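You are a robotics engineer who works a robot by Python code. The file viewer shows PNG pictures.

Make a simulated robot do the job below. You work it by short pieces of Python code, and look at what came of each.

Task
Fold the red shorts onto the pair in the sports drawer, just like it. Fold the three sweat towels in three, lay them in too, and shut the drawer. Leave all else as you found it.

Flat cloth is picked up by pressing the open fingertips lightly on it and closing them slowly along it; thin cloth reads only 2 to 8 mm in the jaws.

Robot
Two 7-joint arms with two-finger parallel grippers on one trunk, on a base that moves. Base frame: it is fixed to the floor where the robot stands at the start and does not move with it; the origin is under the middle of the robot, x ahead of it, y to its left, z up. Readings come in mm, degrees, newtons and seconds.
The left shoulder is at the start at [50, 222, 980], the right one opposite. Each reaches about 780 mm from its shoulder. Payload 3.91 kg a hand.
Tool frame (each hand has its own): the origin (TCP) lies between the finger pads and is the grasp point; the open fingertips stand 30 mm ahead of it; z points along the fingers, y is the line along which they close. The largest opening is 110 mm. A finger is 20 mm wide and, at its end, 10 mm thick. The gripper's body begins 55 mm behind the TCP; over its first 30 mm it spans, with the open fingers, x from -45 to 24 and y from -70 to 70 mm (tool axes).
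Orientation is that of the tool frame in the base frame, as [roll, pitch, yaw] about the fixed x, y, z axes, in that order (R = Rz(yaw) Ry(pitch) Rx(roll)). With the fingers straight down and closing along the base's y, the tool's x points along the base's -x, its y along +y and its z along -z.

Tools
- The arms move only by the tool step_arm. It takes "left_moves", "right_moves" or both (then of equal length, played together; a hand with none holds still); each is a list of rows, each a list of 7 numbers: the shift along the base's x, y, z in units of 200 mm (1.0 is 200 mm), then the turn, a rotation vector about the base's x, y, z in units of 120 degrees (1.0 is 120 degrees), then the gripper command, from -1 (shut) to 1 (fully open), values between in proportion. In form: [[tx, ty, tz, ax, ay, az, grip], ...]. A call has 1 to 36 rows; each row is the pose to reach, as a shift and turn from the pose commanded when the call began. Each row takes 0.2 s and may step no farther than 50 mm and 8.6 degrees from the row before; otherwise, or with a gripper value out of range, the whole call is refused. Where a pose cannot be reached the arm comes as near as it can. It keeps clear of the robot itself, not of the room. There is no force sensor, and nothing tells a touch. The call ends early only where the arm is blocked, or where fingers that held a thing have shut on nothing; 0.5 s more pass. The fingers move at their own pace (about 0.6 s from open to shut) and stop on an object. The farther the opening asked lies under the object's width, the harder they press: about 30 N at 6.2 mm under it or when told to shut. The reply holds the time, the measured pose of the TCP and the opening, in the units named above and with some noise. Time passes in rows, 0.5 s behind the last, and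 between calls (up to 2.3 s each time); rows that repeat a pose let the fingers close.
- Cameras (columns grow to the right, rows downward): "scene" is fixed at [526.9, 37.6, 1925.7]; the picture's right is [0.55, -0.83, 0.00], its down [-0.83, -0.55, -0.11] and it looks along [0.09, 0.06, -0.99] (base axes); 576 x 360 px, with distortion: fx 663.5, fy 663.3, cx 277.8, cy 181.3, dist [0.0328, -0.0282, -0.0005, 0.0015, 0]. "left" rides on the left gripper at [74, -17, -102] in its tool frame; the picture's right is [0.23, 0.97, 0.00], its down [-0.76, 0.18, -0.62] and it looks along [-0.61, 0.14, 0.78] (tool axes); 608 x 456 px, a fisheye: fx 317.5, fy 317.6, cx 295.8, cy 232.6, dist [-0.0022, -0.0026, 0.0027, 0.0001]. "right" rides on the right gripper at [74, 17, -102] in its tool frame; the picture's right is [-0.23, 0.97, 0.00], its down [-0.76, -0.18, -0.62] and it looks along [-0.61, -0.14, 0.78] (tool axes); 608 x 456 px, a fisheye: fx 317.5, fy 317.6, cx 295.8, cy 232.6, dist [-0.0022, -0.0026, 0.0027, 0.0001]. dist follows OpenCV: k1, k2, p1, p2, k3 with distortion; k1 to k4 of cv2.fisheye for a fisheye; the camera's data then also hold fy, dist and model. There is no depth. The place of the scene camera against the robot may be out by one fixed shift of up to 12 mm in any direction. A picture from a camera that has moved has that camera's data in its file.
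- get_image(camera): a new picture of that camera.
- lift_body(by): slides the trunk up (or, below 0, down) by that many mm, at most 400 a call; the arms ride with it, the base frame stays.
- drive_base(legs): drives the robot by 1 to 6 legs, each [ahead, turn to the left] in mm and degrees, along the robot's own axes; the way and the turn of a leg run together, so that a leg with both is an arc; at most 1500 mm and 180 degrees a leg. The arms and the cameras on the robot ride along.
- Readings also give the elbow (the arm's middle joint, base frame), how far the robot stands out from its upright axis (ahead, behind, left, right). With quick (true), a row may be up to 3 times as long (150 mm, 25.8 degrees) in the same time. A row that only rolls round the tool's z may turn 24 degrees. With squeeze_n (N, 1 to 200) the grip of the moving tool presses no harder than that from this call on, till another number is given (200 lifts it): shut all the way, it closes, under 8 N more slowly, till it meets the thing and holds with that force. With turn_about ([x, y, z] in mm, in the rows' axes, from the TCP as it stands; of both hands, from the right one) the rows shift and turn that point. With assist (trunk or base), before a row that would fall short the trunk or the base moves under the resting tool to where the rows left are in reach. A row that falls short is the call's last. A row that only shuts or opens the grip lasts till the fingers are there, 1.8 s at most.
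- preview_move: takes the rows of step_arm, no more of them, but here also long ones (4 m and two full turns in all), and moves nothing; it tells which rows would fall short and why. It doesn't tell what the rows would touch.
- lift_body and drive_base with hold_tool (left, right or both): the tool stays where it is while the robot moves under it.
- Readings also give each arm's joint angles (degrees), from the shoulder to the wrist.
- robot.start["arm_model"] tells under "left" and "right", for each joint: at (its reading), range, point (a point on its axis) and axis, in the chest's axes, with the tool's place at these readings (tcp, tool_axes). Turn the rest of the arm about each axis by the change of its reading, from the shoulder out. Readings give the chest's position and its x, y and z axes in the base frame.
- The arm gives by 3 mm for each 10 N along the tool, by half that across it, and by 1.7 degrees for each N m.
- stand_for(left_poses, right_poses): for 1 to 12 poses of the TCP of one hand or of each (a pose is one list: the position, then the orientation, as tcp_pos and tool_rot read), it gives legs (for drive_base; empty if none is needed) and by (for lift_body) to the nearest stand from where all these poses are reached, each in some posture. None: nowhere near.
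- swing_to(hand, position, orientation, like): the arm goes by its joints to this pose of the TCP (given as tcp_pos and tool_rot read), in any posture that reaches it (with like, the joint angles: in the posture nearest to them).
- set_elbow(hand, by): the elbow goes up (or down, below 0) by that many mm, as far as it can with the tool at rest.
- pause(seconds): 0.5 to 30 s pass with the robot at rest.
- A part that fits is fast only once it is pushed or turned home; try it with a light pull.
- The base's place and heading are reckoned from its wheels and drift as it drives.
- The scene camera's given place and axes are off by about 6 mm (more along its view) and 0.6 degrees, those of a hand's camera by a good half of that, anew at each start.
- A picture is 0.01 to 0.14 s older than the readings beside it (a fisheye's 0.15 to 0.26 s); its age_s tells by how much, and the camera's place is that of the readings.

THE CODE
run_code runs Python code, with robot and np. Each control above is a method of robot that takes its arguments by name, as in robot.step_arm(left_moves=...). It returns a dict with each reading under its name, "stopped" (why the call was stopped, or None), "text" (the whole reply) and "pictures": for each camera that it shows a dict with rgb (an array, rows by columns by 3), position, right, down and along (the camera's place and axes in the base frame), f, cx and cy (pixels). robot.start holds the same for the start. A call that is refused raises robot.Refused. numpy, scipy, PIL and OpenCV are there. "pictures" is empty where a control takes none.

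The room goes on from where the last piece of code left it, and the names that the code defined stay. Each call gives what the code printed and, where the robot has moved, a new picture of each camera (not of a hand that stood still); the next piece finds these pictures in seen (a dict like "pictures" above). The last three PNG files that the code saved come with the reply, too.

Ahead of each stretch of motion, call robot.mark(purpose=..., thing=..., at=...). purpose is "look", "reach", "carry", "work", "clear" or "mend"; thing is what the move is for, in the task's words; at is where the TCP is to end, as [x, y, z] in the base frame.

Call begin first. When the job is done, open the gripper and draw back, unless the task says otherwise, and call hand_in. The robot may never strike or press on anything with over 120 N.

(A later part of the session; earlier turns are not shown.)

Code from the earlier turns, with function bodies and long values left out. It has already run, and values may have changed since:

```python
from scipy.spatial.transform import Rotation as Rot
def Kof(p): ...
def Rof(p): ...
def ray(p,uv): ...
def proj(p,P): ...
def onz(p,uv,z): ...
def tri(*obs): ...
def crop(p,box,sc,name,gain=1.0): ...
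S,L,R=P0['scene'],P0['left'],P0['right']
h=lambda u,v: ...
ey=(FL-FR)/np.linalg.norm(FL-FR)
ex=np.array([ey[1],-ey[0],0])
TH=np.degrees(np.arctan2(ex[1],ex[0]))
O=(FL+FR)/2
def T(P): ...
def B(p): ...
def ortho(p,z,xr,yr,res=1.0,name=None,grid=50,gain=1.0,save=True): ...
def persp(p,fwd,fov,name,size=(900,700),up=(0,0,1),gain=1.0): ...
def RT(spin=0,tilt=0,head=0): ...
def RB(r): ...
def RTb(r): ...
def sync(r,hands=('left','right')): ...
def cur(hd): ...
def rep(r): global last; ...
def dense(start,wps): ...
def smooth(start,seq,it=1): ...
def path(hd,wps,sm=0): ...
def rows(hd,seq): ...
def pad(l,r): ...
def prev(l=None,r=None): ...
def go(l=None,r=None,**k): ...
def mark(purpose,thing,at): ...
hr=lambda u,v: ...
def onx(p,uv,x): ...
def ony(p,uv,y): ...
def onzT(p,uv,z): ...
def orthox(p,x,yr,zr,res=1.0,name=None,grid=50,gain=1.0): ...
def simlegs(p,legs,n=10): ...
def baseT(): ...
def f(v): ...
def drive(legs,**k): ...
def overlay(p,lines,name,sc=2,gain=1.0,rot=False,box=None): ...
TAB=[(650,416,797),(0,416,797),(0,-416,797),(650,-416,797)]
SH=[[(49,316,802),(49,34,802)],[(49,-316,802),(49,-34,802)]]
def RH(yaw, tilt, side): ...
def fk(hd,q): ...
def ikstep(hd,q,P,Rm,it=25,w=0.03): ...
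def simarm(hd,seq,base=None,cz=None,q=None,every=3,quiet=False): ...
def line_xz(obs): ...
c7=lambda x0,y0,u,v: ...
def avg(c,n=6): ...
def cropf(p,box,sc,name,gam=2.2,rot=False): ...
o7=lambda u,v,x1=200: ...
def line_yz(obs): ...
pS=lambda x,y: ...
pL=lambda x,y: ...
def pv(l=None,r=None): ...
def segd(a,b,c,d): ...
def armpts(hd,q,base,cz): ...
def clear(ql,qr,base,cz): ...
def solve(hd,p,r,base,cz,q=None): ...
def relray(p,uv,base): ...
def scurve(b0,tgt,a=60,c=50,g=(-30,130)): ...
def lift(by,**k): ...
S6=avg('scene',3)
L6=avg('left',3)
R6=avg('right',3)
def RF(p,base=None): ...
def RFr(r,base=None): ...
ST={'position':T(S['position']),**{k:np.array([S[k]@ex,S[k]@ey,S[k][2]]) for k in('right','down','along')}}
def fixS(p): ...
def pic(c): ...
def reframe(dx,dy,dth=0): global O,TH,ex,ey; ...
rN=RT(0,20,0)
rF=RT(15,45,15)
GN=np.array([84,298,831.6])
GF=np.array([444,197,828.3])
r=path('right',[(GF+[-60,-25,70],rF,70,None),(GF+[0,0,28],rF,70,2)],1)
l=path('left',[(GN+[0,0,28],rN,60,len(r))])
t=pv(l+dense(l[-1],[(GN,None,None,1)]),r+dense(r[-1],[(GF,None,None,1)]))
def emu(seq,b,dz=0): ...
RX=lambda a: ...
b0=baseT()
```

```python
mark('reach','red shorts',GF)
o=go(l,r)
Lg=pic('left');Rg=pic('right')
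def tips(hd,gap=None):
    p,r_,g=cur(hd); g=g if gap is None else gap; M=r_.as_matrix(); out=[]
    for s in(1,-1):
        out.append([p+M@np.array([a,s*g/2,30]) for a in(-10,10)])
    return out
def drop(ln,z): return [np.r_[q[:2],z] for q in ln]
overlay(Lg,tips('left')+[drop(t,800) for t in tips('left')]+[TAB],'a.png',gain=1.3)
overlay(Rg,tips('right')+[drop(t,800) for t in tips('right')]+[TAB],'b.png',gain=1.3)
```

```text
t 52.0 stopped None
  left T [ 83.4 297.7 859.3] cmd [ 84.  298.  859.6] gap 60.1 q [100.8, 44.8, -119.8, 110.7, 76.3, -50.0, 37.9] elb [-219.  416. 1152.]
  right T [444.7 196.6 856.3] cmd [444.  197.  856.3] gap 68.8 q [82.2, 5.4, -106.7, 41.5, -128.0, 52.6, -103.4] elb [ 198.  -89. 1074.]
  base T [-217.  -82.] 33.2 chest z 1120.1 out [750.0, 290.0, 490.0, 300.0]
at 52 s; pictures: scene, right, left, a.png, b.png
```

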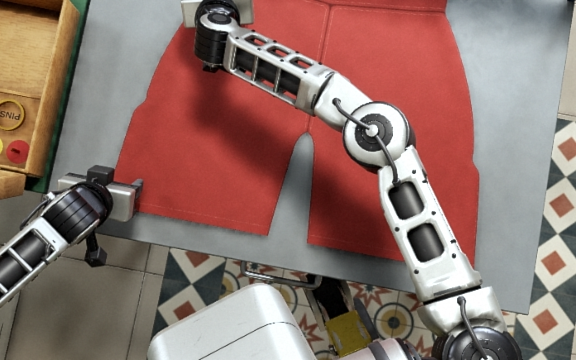

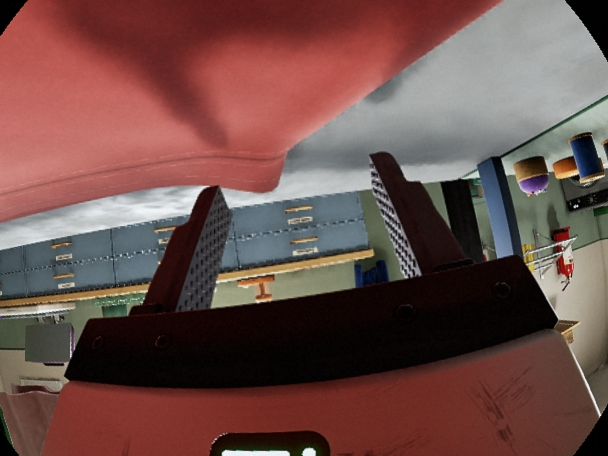

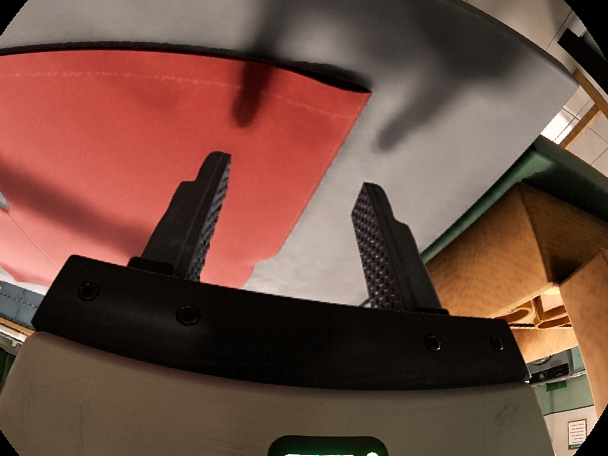

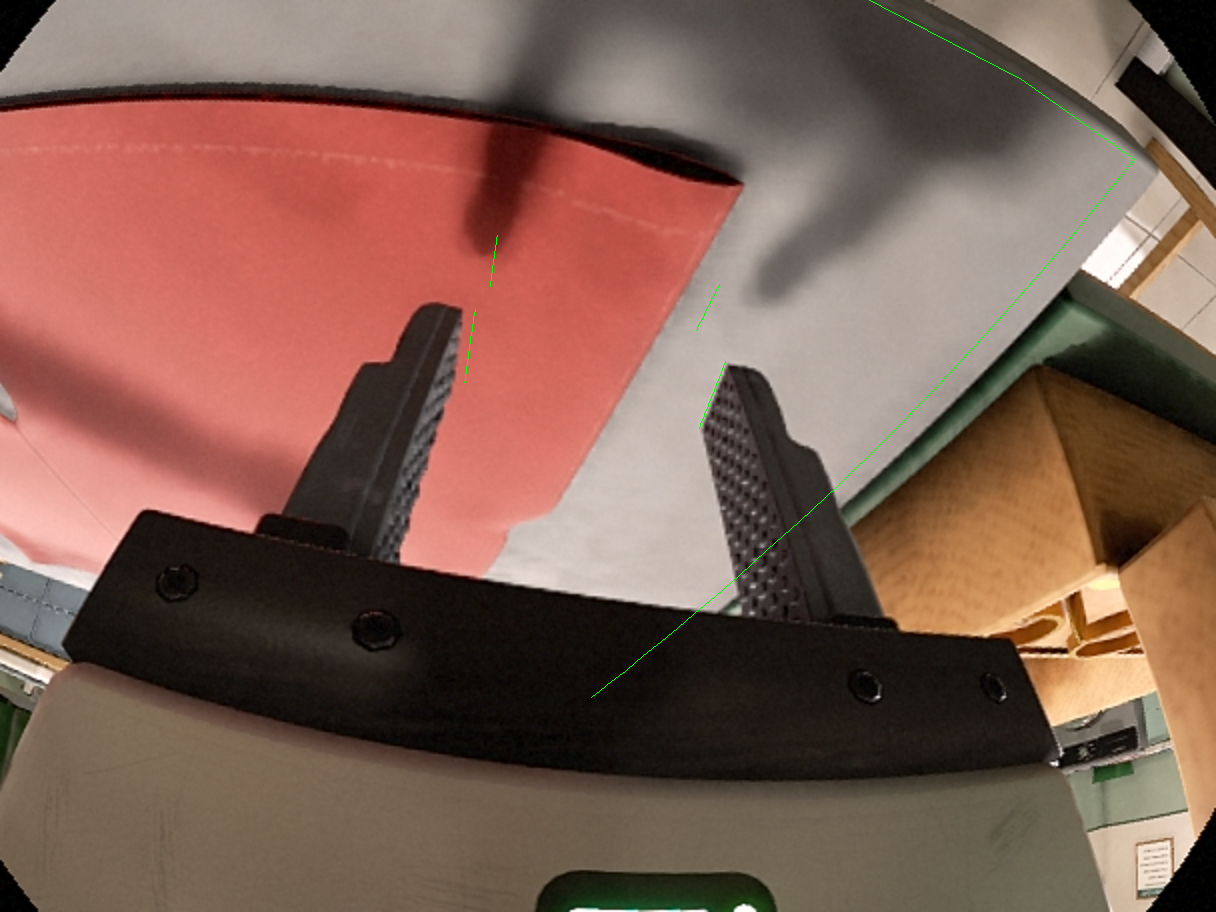

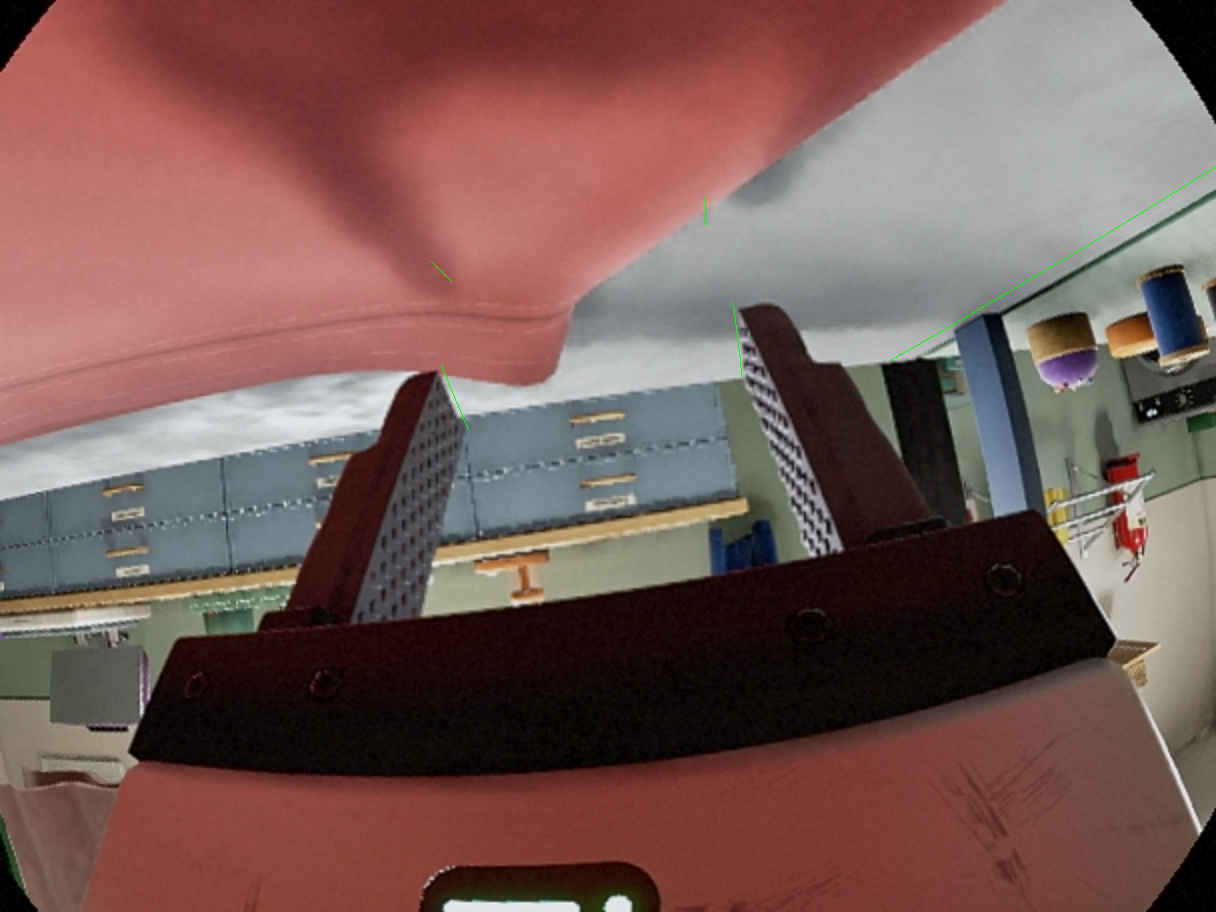

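```python
for k,ob in {'corner':[(L6,h(786,266)),(Lg,h(1160,172))],'hemLO':[(L6,h(625,205)),(Lg,h(744,183))],'wbcorner':[(R6,h(388,157)),(Rg,h(553,378))],'wbseam':[(R6,h(422,163)),(Rg,h(573,310))]}.items():
    X,e=tri(*ob); print(k,T(X).round(1),e)
print(line_yz([(L6,h(600,425)),(Lg,h(950,385))]))
crop(Lg,(440,40,608,240),5,'a.png',1.3)
print(onzT(Rg,[h(705,207),h(640,255)],808).round())
```

```text
corner [ -0.9 416.4 805.9] [2.3, 2.3]
hemLO [ 52.  320.4 801.3] [1.5, 1.5]
wbcorner [543.7 199.2 815.7] [1.4, 1.4]
wbseam [504.3 205.1 806.4] [2.0, 2.0]
(array([437.2, 781. ]), array([0., 0.]))
[[440. 230. 808.]
 [462. 219. 808.]]
at 52 s; pictures: a.png
```

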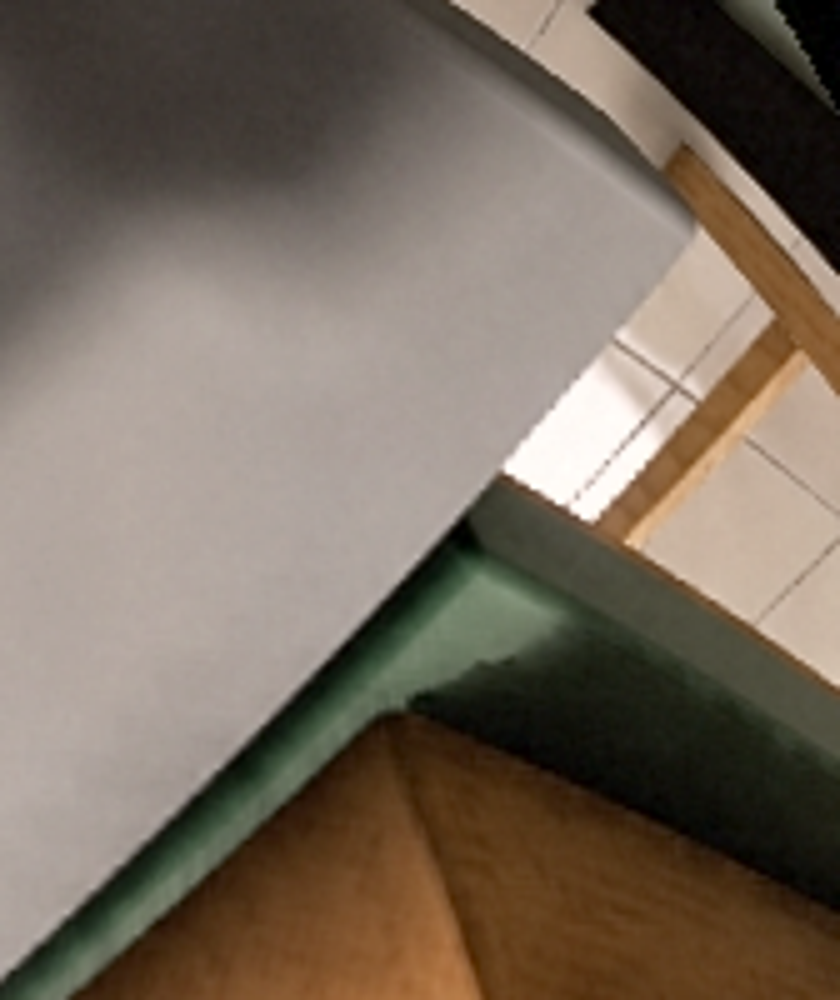

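```python
GF=np.array([453,200,828.3])
l=path('left',[(GN+[0,0,10],None,60,1),(GN,None,60,2)]); r=path('right',[(GF+[0,0,10],None,70,1),(GF,None,70,2)])
t=pv(l,r); print(t)
if t.startswith('every'):
    mark('reach','red shorts',GF); o=go(l,r); print(o['left_tool_rot'],o['right_tool_rot'])
```

```text
every row is in reach
t 52.9 stopped None
  left T [ 84.7 297.8 833.8] cmd [ 84.  298.  831.6] gap 59.8 q [98.6, 43.1, -122.2, 108.7, 73.5, -46.4, 39.5] elb [-210.  415. 1143.]
  right T [452.7 200.3 830.3] cmd [453.  200.  828.3] gap 68.8 q [78.1, 0.3, -106.4, 29.6, -126.9, 47.5, -107.8] elb [ 180.  -69. 1052.]
  base T [-217.  -82.] 33.2 chest z 1119.3 out [760.0, 290.0, 480.0, 290.0]
[-179.8, 20.2, -157.0] [180.0, 45.1, -142.0]
at 53 s; pictures: scene, right, left
```

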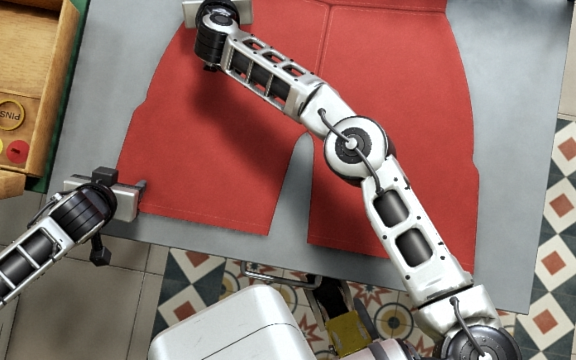

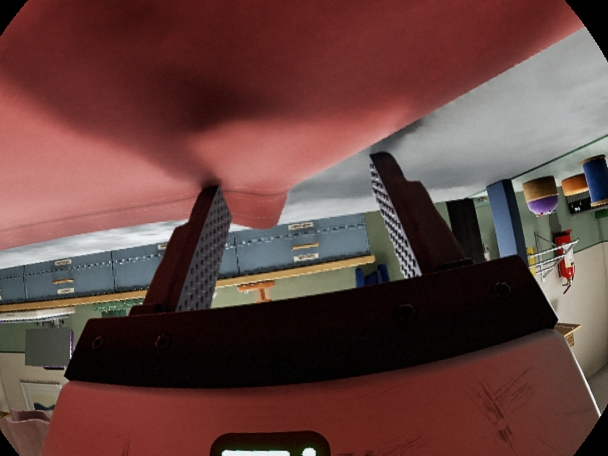

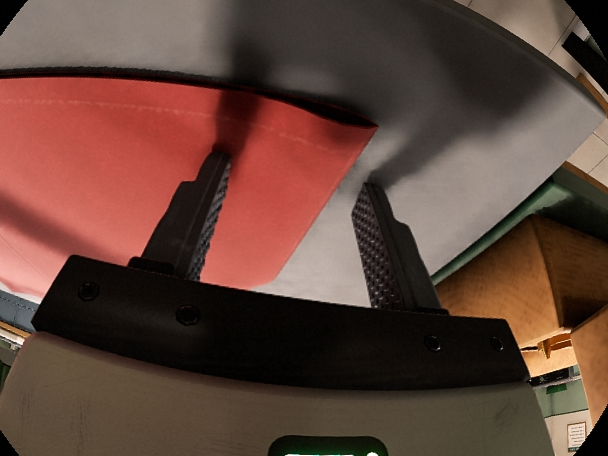

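```python
cF=rF.as_matrix()[:,1]
l=path('left',[(GN+[0,-20,0],None,0,9),(None,None,0,1)]); r=path('right',[(GF-cF*24,None,0,9),(None,None,0,1)])
mark('work','red shorts',GF-cF*24); o=go(l,r)
```

```text
t 55.4 stopped None
  left T [ 84.7 277.9 834.4] cmd [ 84.  278.  831.6] gap 7.2 q [98.2, 41.2, -121.5, 111.1, 70.2, -48.1, 45.2] elb [-201.  412. 1142.]
  right T [457.7 178.3 830.7] cmd [459.2 176.8 828.3] gap 6.5 q [79.7, 7.0, -107.6, 39.8, -128.8, 48.6, -103.9] elb [ 200.  -97. 1060.]
  base T [-217.  -82.] 33.2 chest z 1119.1 out [740.0, 290.0, 480.0, 310.0]
at 55 s; pictures: scene, right, left
```

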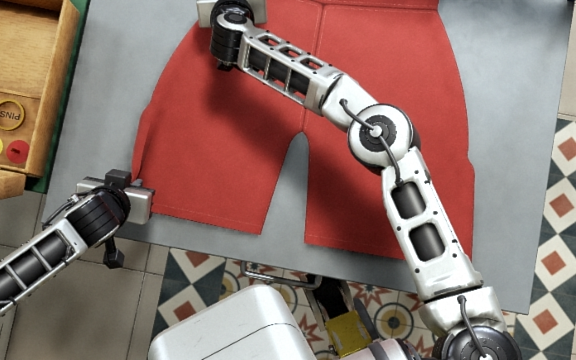

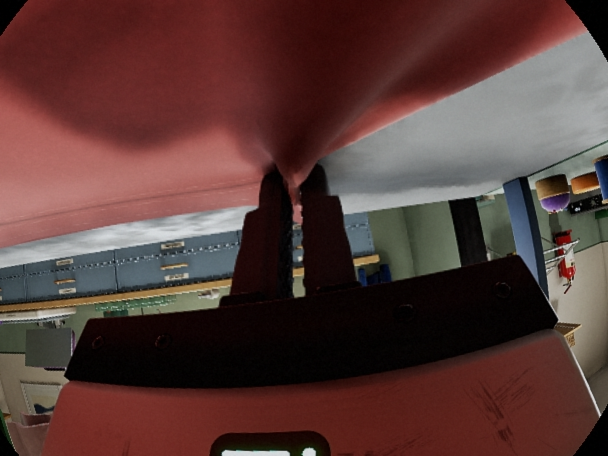

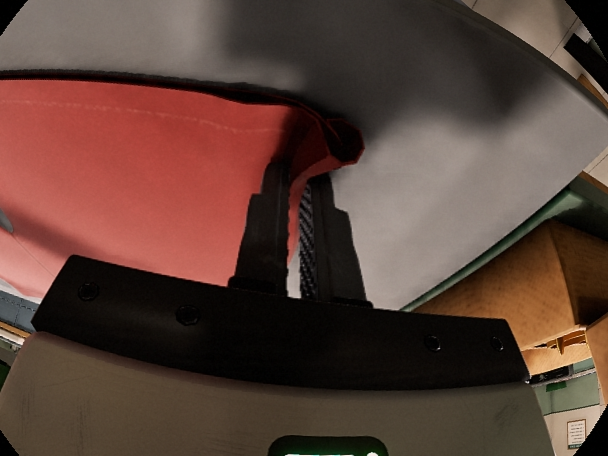

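```python
yc=8
def arc(Lm,th,p=1.35):
    c,s=np.cos(np.radians(th)),np.sin(np.radians(th)); rr=(abs(c)**p+abs(s)**p)**(-1/p)
    rr*=1-0.13*s**4
    return Lm*rr*c,Lm*rr*s
def tipoff(r_): return r_.as_matrix()[:,2]*26   # TCP to the pinch
l=[];r=[]
pn0=cur('left')[0]+tipoff(rN)+[0,0,2.5]; pf0=cur('right')[0]+tipoff(rF)+[0,0,2.5]; print(pn0,pf0)
LN=pn0[1]-yc; LF=pf0[1]-yc
ths=[2,7,14,22,31,40,50,60,70,79,86,90]
for th in ths:
    s=th/90; rf=RT(15-7*s,45,15-7*s)
    y,z=arc(LN,th); l.append((np.array([pn0[0],yc+y,pn0[2]+z])-tipoff(rN),rN,0))
    y,z=arc(LF,th); r.append((np.array([pf0[0]-10*s,yc+y,pf0[2]+z])-tipoff(rf),rf,0))
print([q[0].round() for q in l][-1],[q[0].round() for q in r][-1]); t=pv(l,r); print(t)
if t.startswith('every'):
    mark('work','red shorts',r[-1][0]); o=go(l,r)
```

```text
[ 92.89252373 278.         809.66799186] [476.96998733 181.57611042 812.41522369]
[  84.    8. 1069.] [449.   5. 982.]
every row is in reach
t 58.3 stopped None
  left T [  83.7    7.5 1069.5] cmd [  84.    8. 1069.] gap 7.2 q [126.7, 4.8, -92.7, 111.5, 105.2, -72.1, 74.2] elb [ -99.  265. 1296.]
  right T [448.9   5.3 981.9] cmd [448.8   5.4 981.8] gap 5.8 q [101.7, 45.5, -107.0, 92.4, -127.2, 69.6, -97.9] elb [ 239. -289. 1158.]
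  base T [-217.  -82.] 33.2 chest z 1119.0 out [640.0, 290.0, 290.0, 490.0]
at 59 s; pictures: scene, right, left
```

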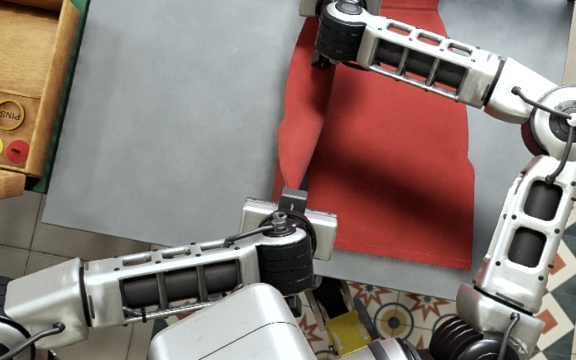

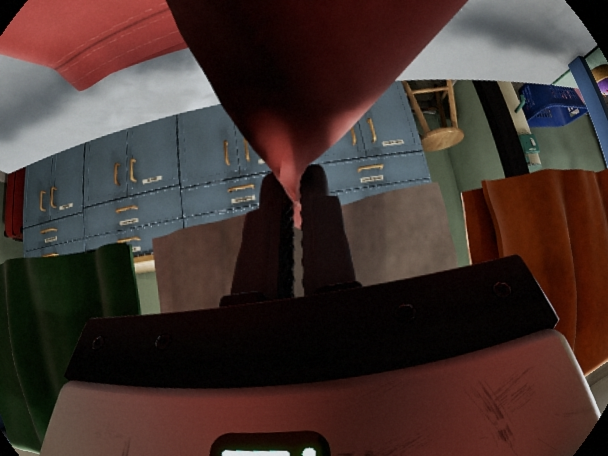

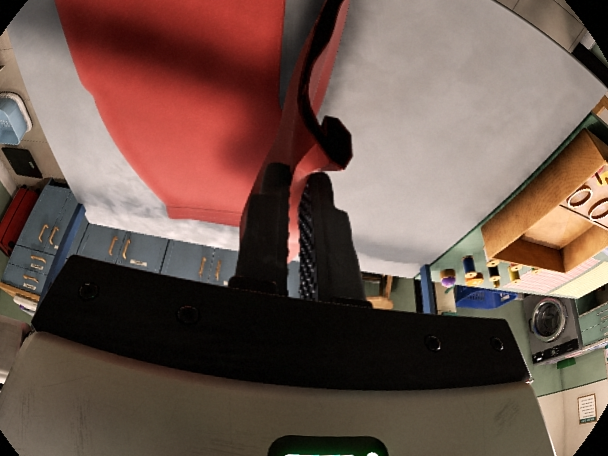

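```python
Lapex=pic('left'); Rapex=pic('right')
mark('work','red shorts',cur('right')[0])
o=drive([[0,-30]],hold_tool='both')
Sa=avg('scene',3); La=pic('left'); Ra=pic('right')
ortho(Sa,805,(-50,560),(-450,150),0.7,'a.png')
ortho(La,803,(-50,660),(-450,450),0.8,'b.png')
```

```text
t 65.0 stopped None
  left T [  83.9    9.4 1068.4] cmd [  83.9    9.4 1068.4] gap 7.2 q [133.7, 31.9, -99.3, 133.0, 106.9, -78.0, 95.0] elb [   4.  293. 1299.]
  right T [448.6   7.9 982. ] cmd [448.6   7.9 982. ] gap 5.8 q [94.1, -5.6, -99.9, 47.3, -118.2, 57.8, -119.7] elb [ 136. -236. 1137.]
  base T [-214.  -82.] 3.5 chest z 1119.4 out [700.0, 290.0, 420.0, 290.0]
at 66 s; pictures: scene, a.png, b.png
```

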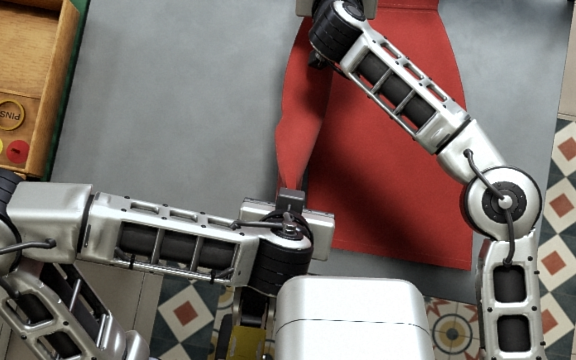

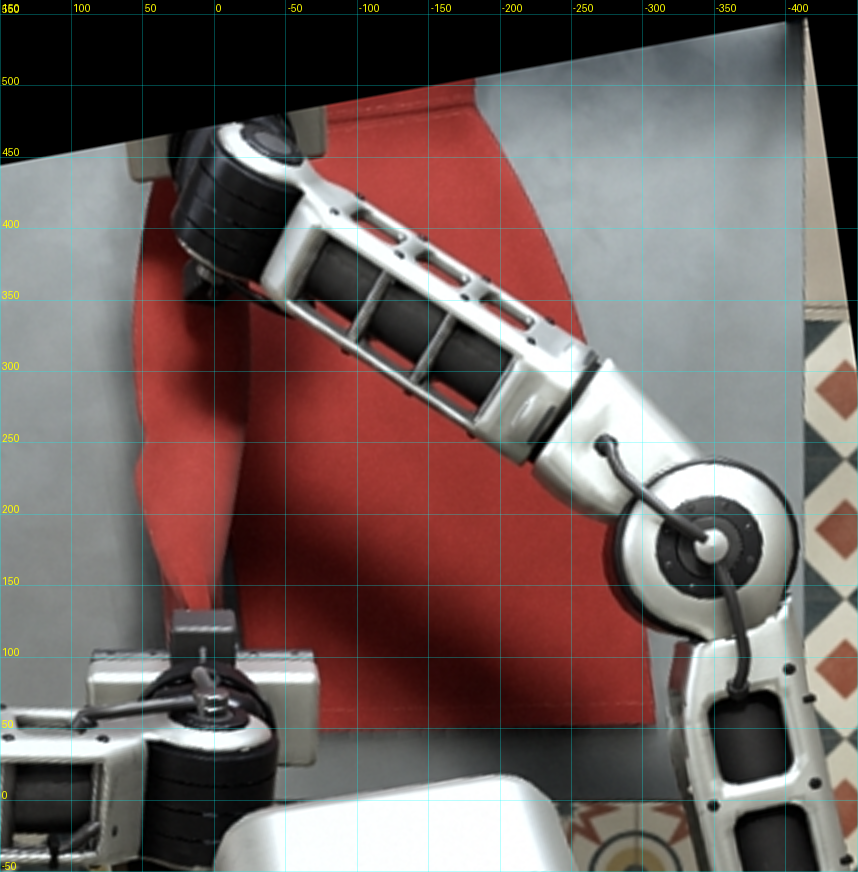

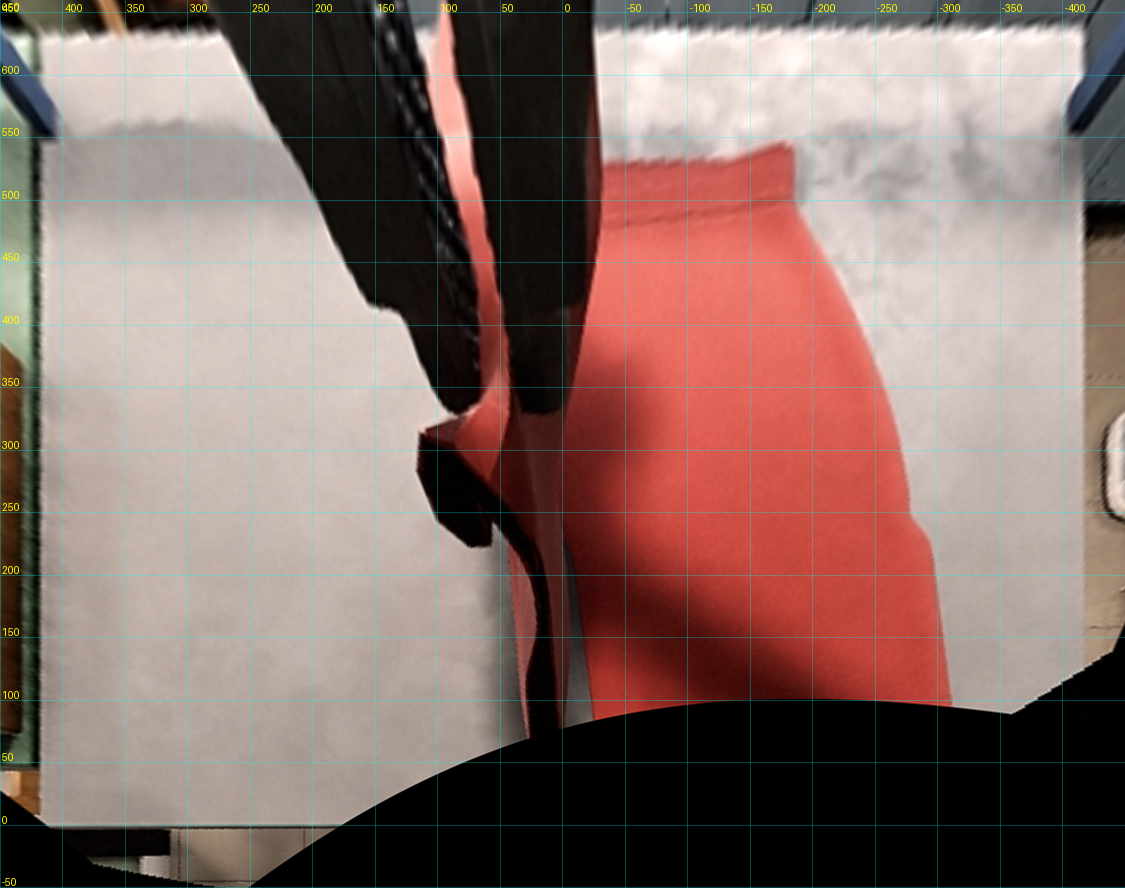

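```python
l=[];r=[]
ths=[95,102,110,119,129,139,149,158,166,172,177,180]
for th in ths:
    s=(th-90)/90; rf=RT(8-18*s,45,8-18*s); rn=RX(-8*s)*rN
    y,z=arc(271,th); l.append((np.array([93+3*s,9+y,809+14*s+z])-tipoff(rn),rn,0))
    y,z=arc(170,th); r.append((np.array([467+12*s,11+y,812+13*s+z])-tipoff(rf),rf,0))
print([q[0].round() for q in l][-1],[q[0].round() for q in r][-1]); t=pv(l,r); print(t)
if t.startswith('every'):
    mark('work','red shorts',r[-1][0]); o=go(l,r)
    ortho(pic('scene'),810,(-50,560),(-450,150),0.7,'a.png')
```

```text
[  87. -259.  847.] [ 461. -156.  843.]
every row is in reach
t 69.3 stopped None
  left T [  87.3 -258.4  847.2] cmd [  87.1 -258.6  847.2] gap 7.2 q [92.5, -22.7, -110.3, 91.3, 69.1, -69.9, 119.6] elb [  95.   26. 1128.]
  right T [ 460.1 -155.5  844.3] cmd [ 460.9 -155.8  843.4] gap 5.8 q [83.0, 11.7, -109.2, 58.2, -133.7, 54.3, -95.3] elb [ 140. -326. 1081.]
  base T [-214.  -82.] 3.5 chest z 1123.4 out [700.0, 290.0, 290.0, 340.0]
at 69 s; pictures: scene, right, left, a.png
```

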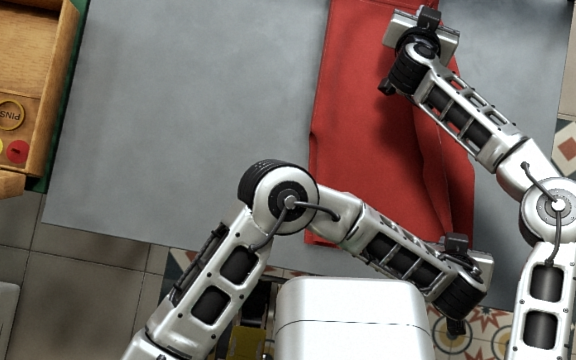

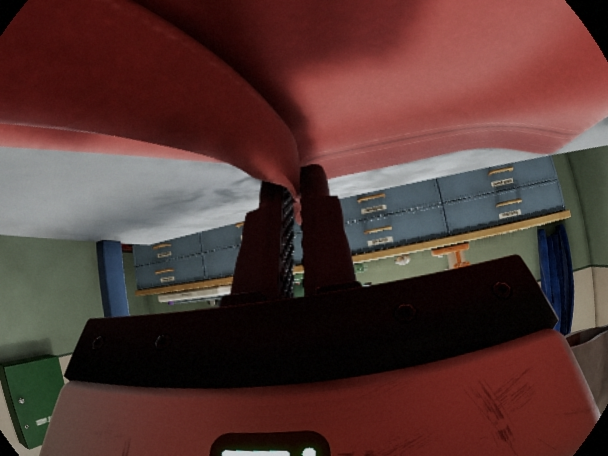

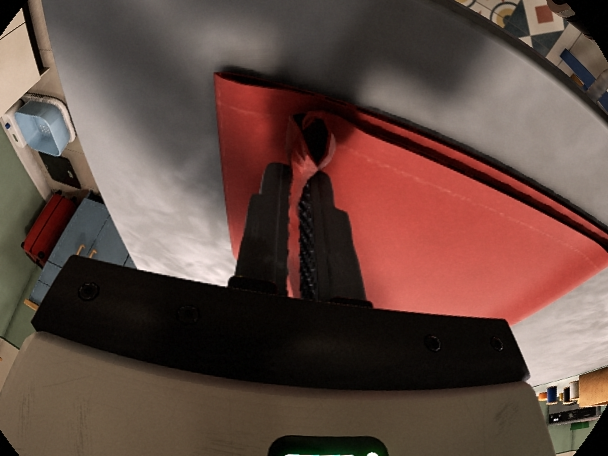

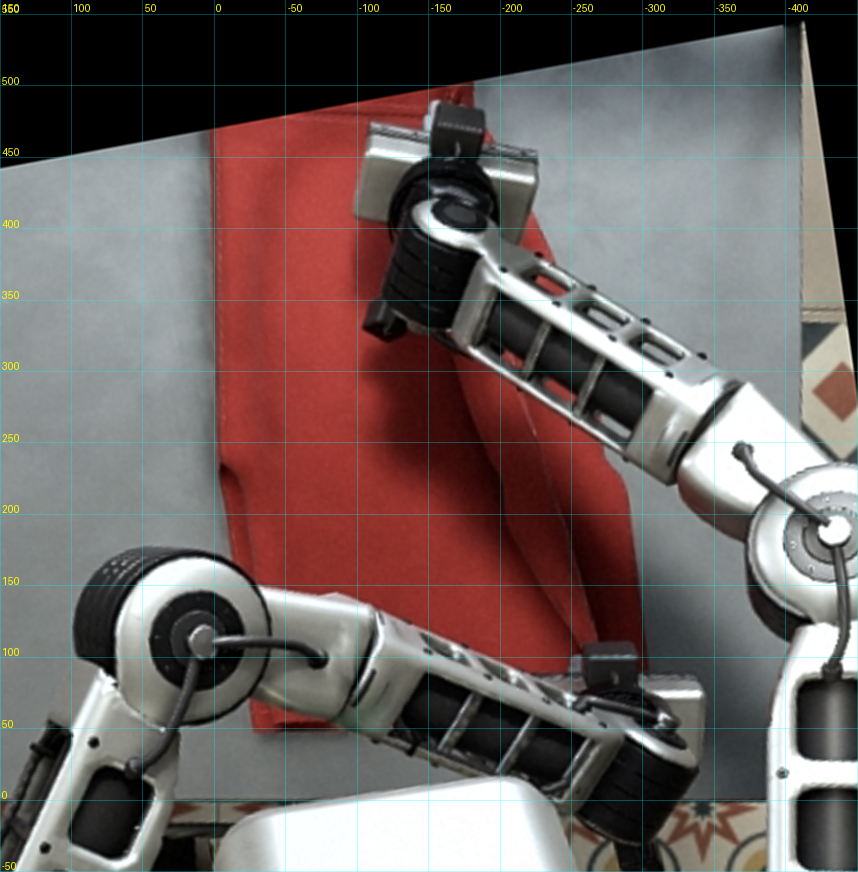

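```python
pl=cur('left')[0]; pr=cur('right')[0]
l=path('left',[(pl+[-3,-22,4],RX(-15)*rN,52,4)]); r=path('right',[(pr+[-3,-22,5],None,52,4)])
t=pv(l,r); print(t)
if t.startswith('every'):
    mark('clear','red shorts',r[-1][0]); o=go(l,r)
    ortho(pic('scene'),810,(-50,560),(-450,150),0.7,'a.png')
```

```text
every row is in reach
t 70.6 stopped None
  left T [  83.4 -280.6  851.2] cmd [  84.1 -280.6  851.2] gap 52.2 q [87.5, -21.1, -106.5, 92.1, 61.2, -69.6, 121.2] elb [  97.   33. 1101.]
  right T [ 458.2 -177.8  848.9] cmd [ 457.9 -177.8  848.4] gap 51.8 q [84.6, 16.1, -109.3, 63.1, -133.9, 54.5, -95.4] elb [ 139. -349. 1085.]
  base T [-214.  -82.] 3.5 chest z 1118.8 out [700.0, 290.0, 290.0, 360.0]
at 71 s; pictures: scene, right, left, a.png
```

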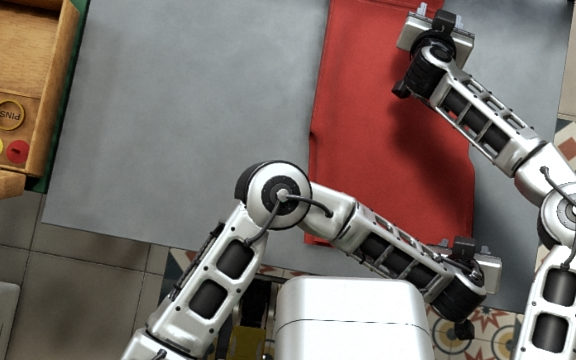

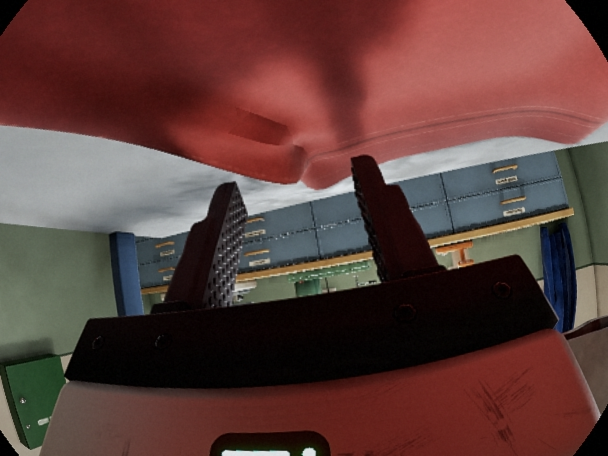

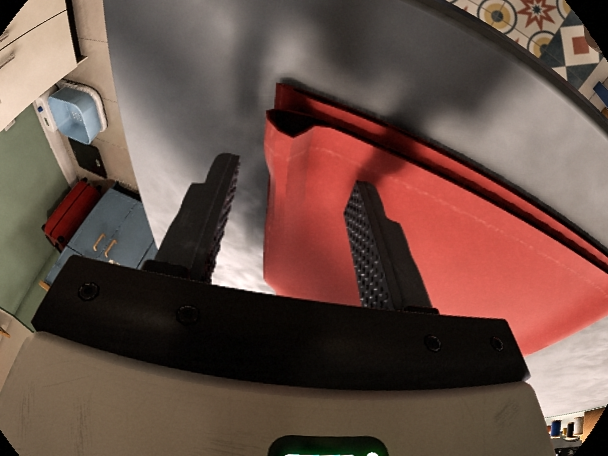

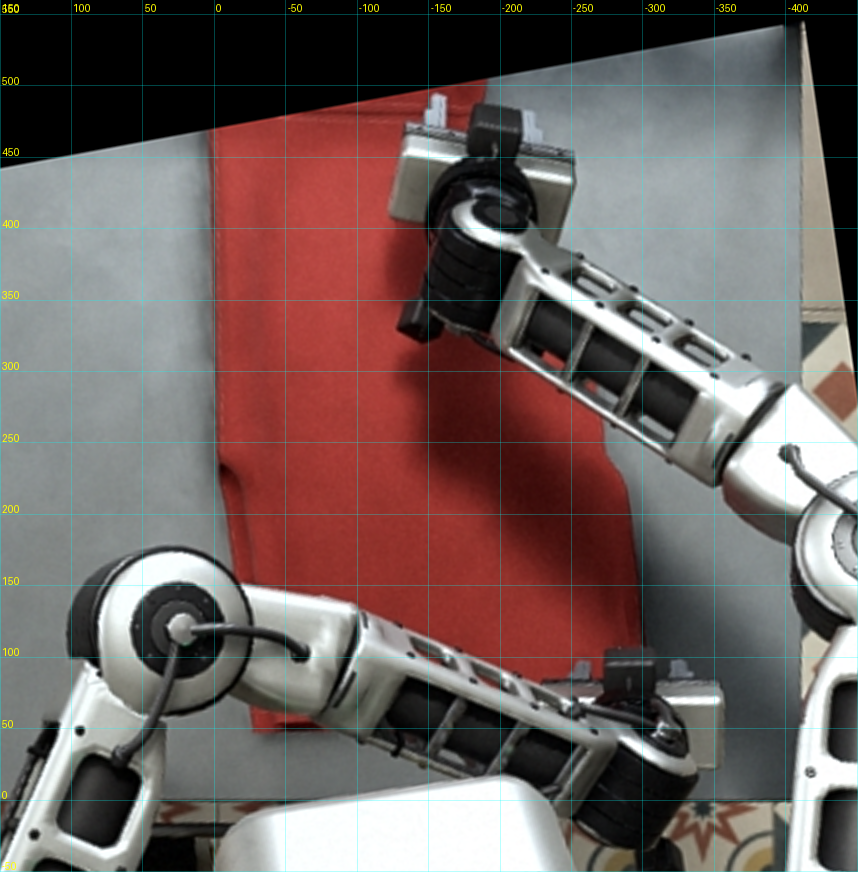

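```python
r30=RT(0,30,0)
pl=cur('left')[0]; pr=cur('right')[0]
l=path('left',[(pl+[5,15,45],RX(-13)*rN,64,2),((390,-10,920),RT(3.5,30,3.5),64,10)],1); r=path('right',[(pr+[-3,0,40],None,64,2),((420,-250,920),RT(3.5,30,3.5),68,10)],1)
t=pv(l,r); print(t)
if t.startswith('every'):
    mark('clear','red shorts',r[-1][0]); o=go(l,r)
    mark('reach','red shorts',(250,-260,920)); o=drive([[-170,-3.5]])
    Sb=avg('scene',3); Lb=pic('left'); Rb=pic('right')
    ortho(Sb,810,(-50,560),(-450,150),0.7,'a.png')
    ortho(Lb,808,(100,660),(-450,450),0.8,'b.png')
```

```text
every row is in reach
t 73.4 stopped None
  left T [389.9  -9.3 920.4] cmd [390. -10. 920.] gap 64.1 q [95.6, 11.6, -106.1, 70.3, 72.6, -63.4, 66.2] elb [ 111.  200. 1142.]
  right T [ 419.2 -249.7  920.3] cmd [ 420. -250.  920.] gap 67.0 q [94.7, 34.9, -104.2, 77.5, -106.5, 58.3, -130.2] elb [ 110. -441. 1135.]
  base T [-214.  -82.] 3.5 chest z 1118.9 out [650.0, 290.0, 330.0, 450.0]
t 75.1 stopped None
  left T [231.6 -49.2 920.3] cmd [231.6 -49.2 920.3] gap 64.1 q [95.6, 11.5, -106.2, 70.4, 72.4, -63.4, 66.5] elb [ -34.  176. 1142.]
  right T [ 247.9 -290.5  920.6] cmd [ 247.9 -290.5  920.6] gap 67.0 q [94.7, 34.9, -104.2, 77.3, -106.5, 58.3, -130.2] elb [ -73. -464. 1135.]
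  base T [-380.  -90.] 0.0 chest z 1118.9 out [650.0, 290.0, 330.0, 450.0]
at 75 s; pictures: scene, right, left, a.png, b.png
```

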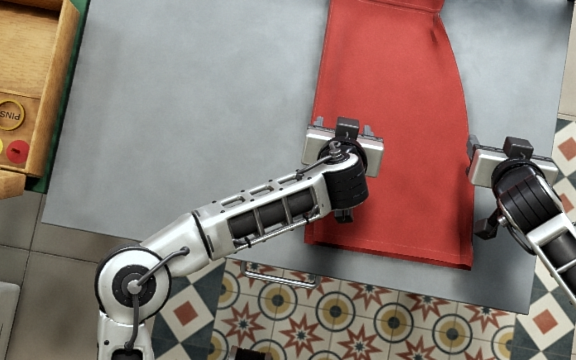

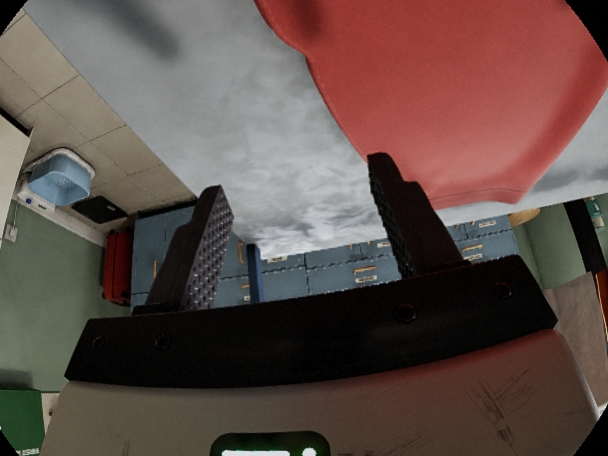

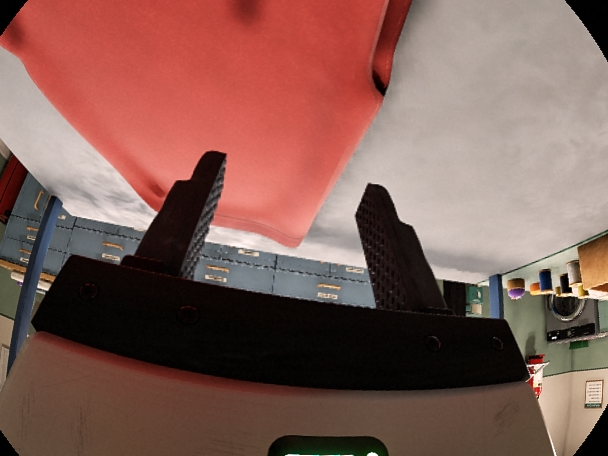

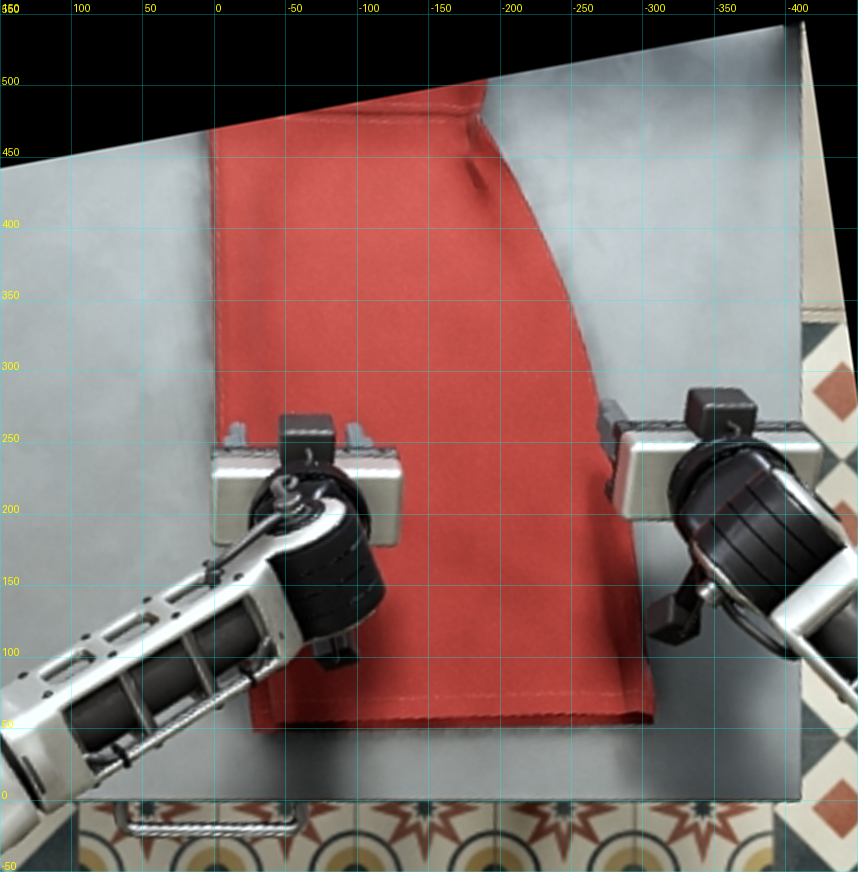

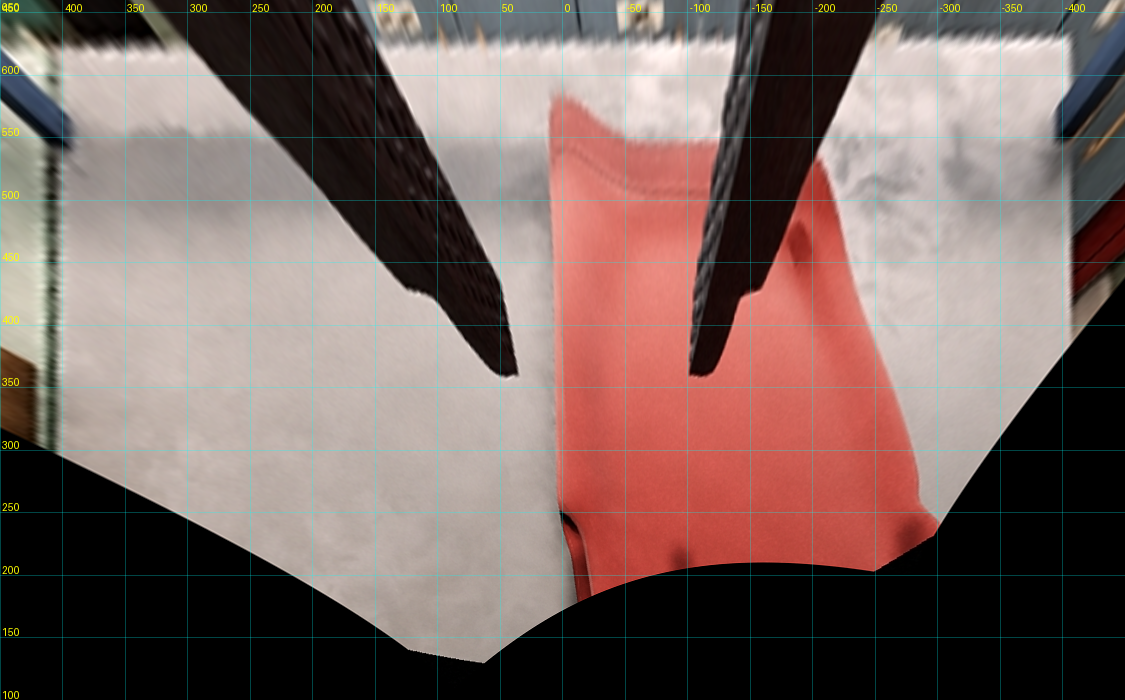

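```python
crop(Lb,(0,0,120,120),6,'a.png',1.3); crop(Rb,(240,0,360,120),6,'b.png',1.3)
X,e=tri((Lb,(23,58)),(Rb,(304,54))); print('notch',T(X).round(1),e)
print('notch R',onzT(Rb,[(304,54)],808).round(1),'crotch L',onzT(Lb,[(383,93)],814).round(1))
def tipsS(hd):
    p,r_,g=cur(hd); M=r_.as_matrix(); return [[p+M@np.array([-10,s*(g/2+a),30]) for a in(0,10)] for s in(1,-1)]
overlay(Sb,tipsS('left')+tipsS('right')+[TAB],'c.png',sc=5,box=(295,100,520,230))
```

```text
notch [ 251.8 -272.9  813.7] [0.9, 0.9]
notch R [[ 254.8 -272.9  808. ]] crotch L [[244.7  -1.4 814. ]]
at 75 s; pictures: a.png, b.png, c.png
```

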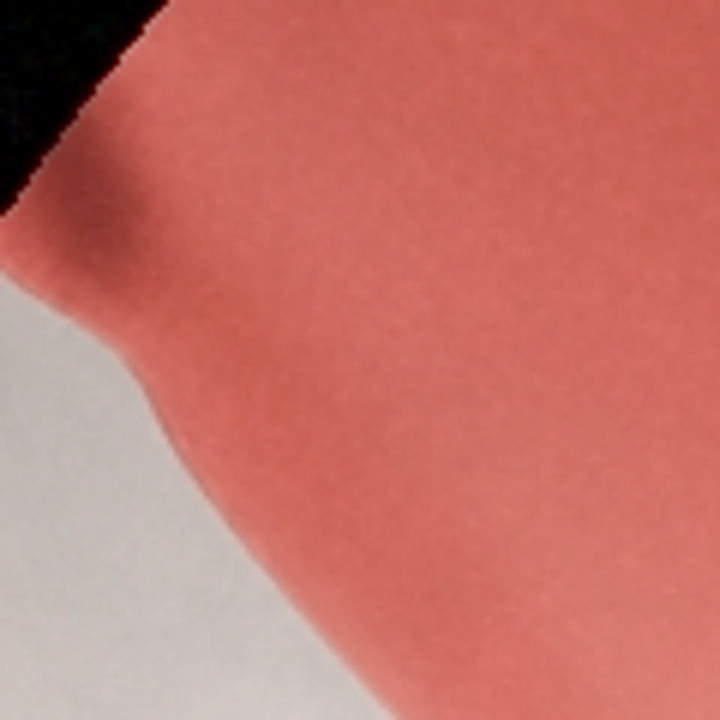

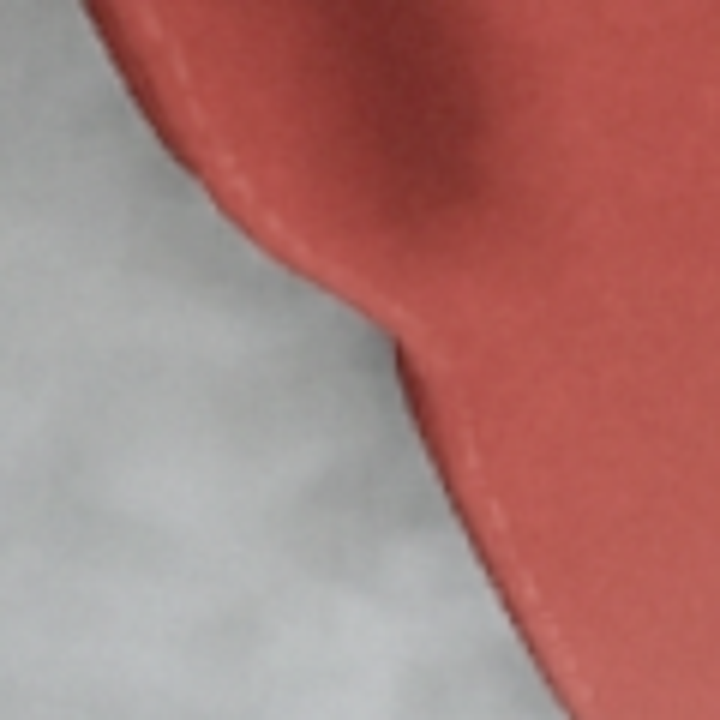

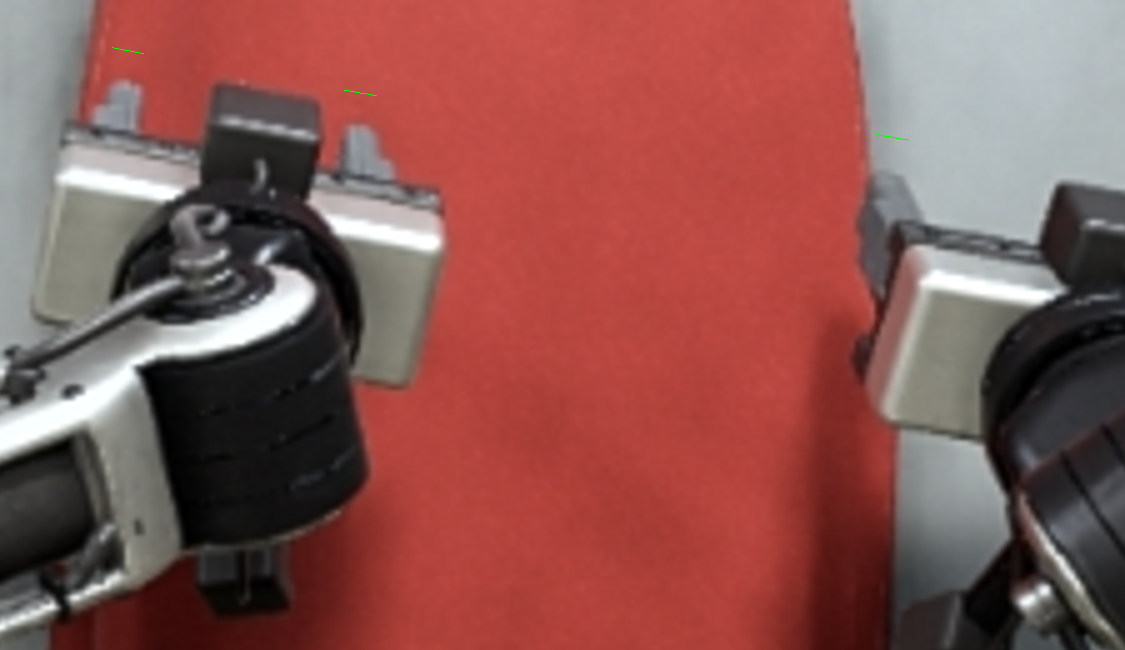

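```python
reframe(10,2)
rl=RX(-4.5)*r30; rr=RX(4.5)*r30
print(rl.as_matrix()[:,1],rr.as_matrix()[:,1])
GL=np.array([244,-17,832.]); GR=np.array([244,-262,832.])
l=path('left',[(GL+[0,0,30],rl,66,2),(GL+[0,0,10],rl,66,1),(GL,rl,66,2)]); r=path('right',[(GR+[0,0,30],rr,68,2),(GR+[0,0,10],rr,68,1),(GR,rr,68,2)])
t=pv(l,r); print(t)
if t.startswith('every'):
    mark('reach','red shorts',GR); o=go(l,r)
```

```text
[ 3.46944695e-18  9.96917334e-01 -7.84590957e-02] [-3.46944695e-18  9.96917334e-01  7.84590957e-02]
every row is in reach
t 76.2 stopped None
  left T [243.8 -16.8 834.1] cmd [244. -17. 832.] gap 64.4 q [85.3, 14.0, -107.8, 62.5, 69.2, -50.1, 62.6] elb [ -47.  186. 1089.]
  right T [ 243.4 -262.1  833.3] cmd [ 244. -262.  832.] gap 67.0 q [84.3, 29.0, -105.0, 69.6, -110.7, 47.9, -126.3] elb [ -70. -440. 1088.]
  base T [-391.  -92.] 0.0 chest z 1119.7 out [660.0, 290.0, 350.0, 420.0]
at 76 s; pictures: scene, right, left
```

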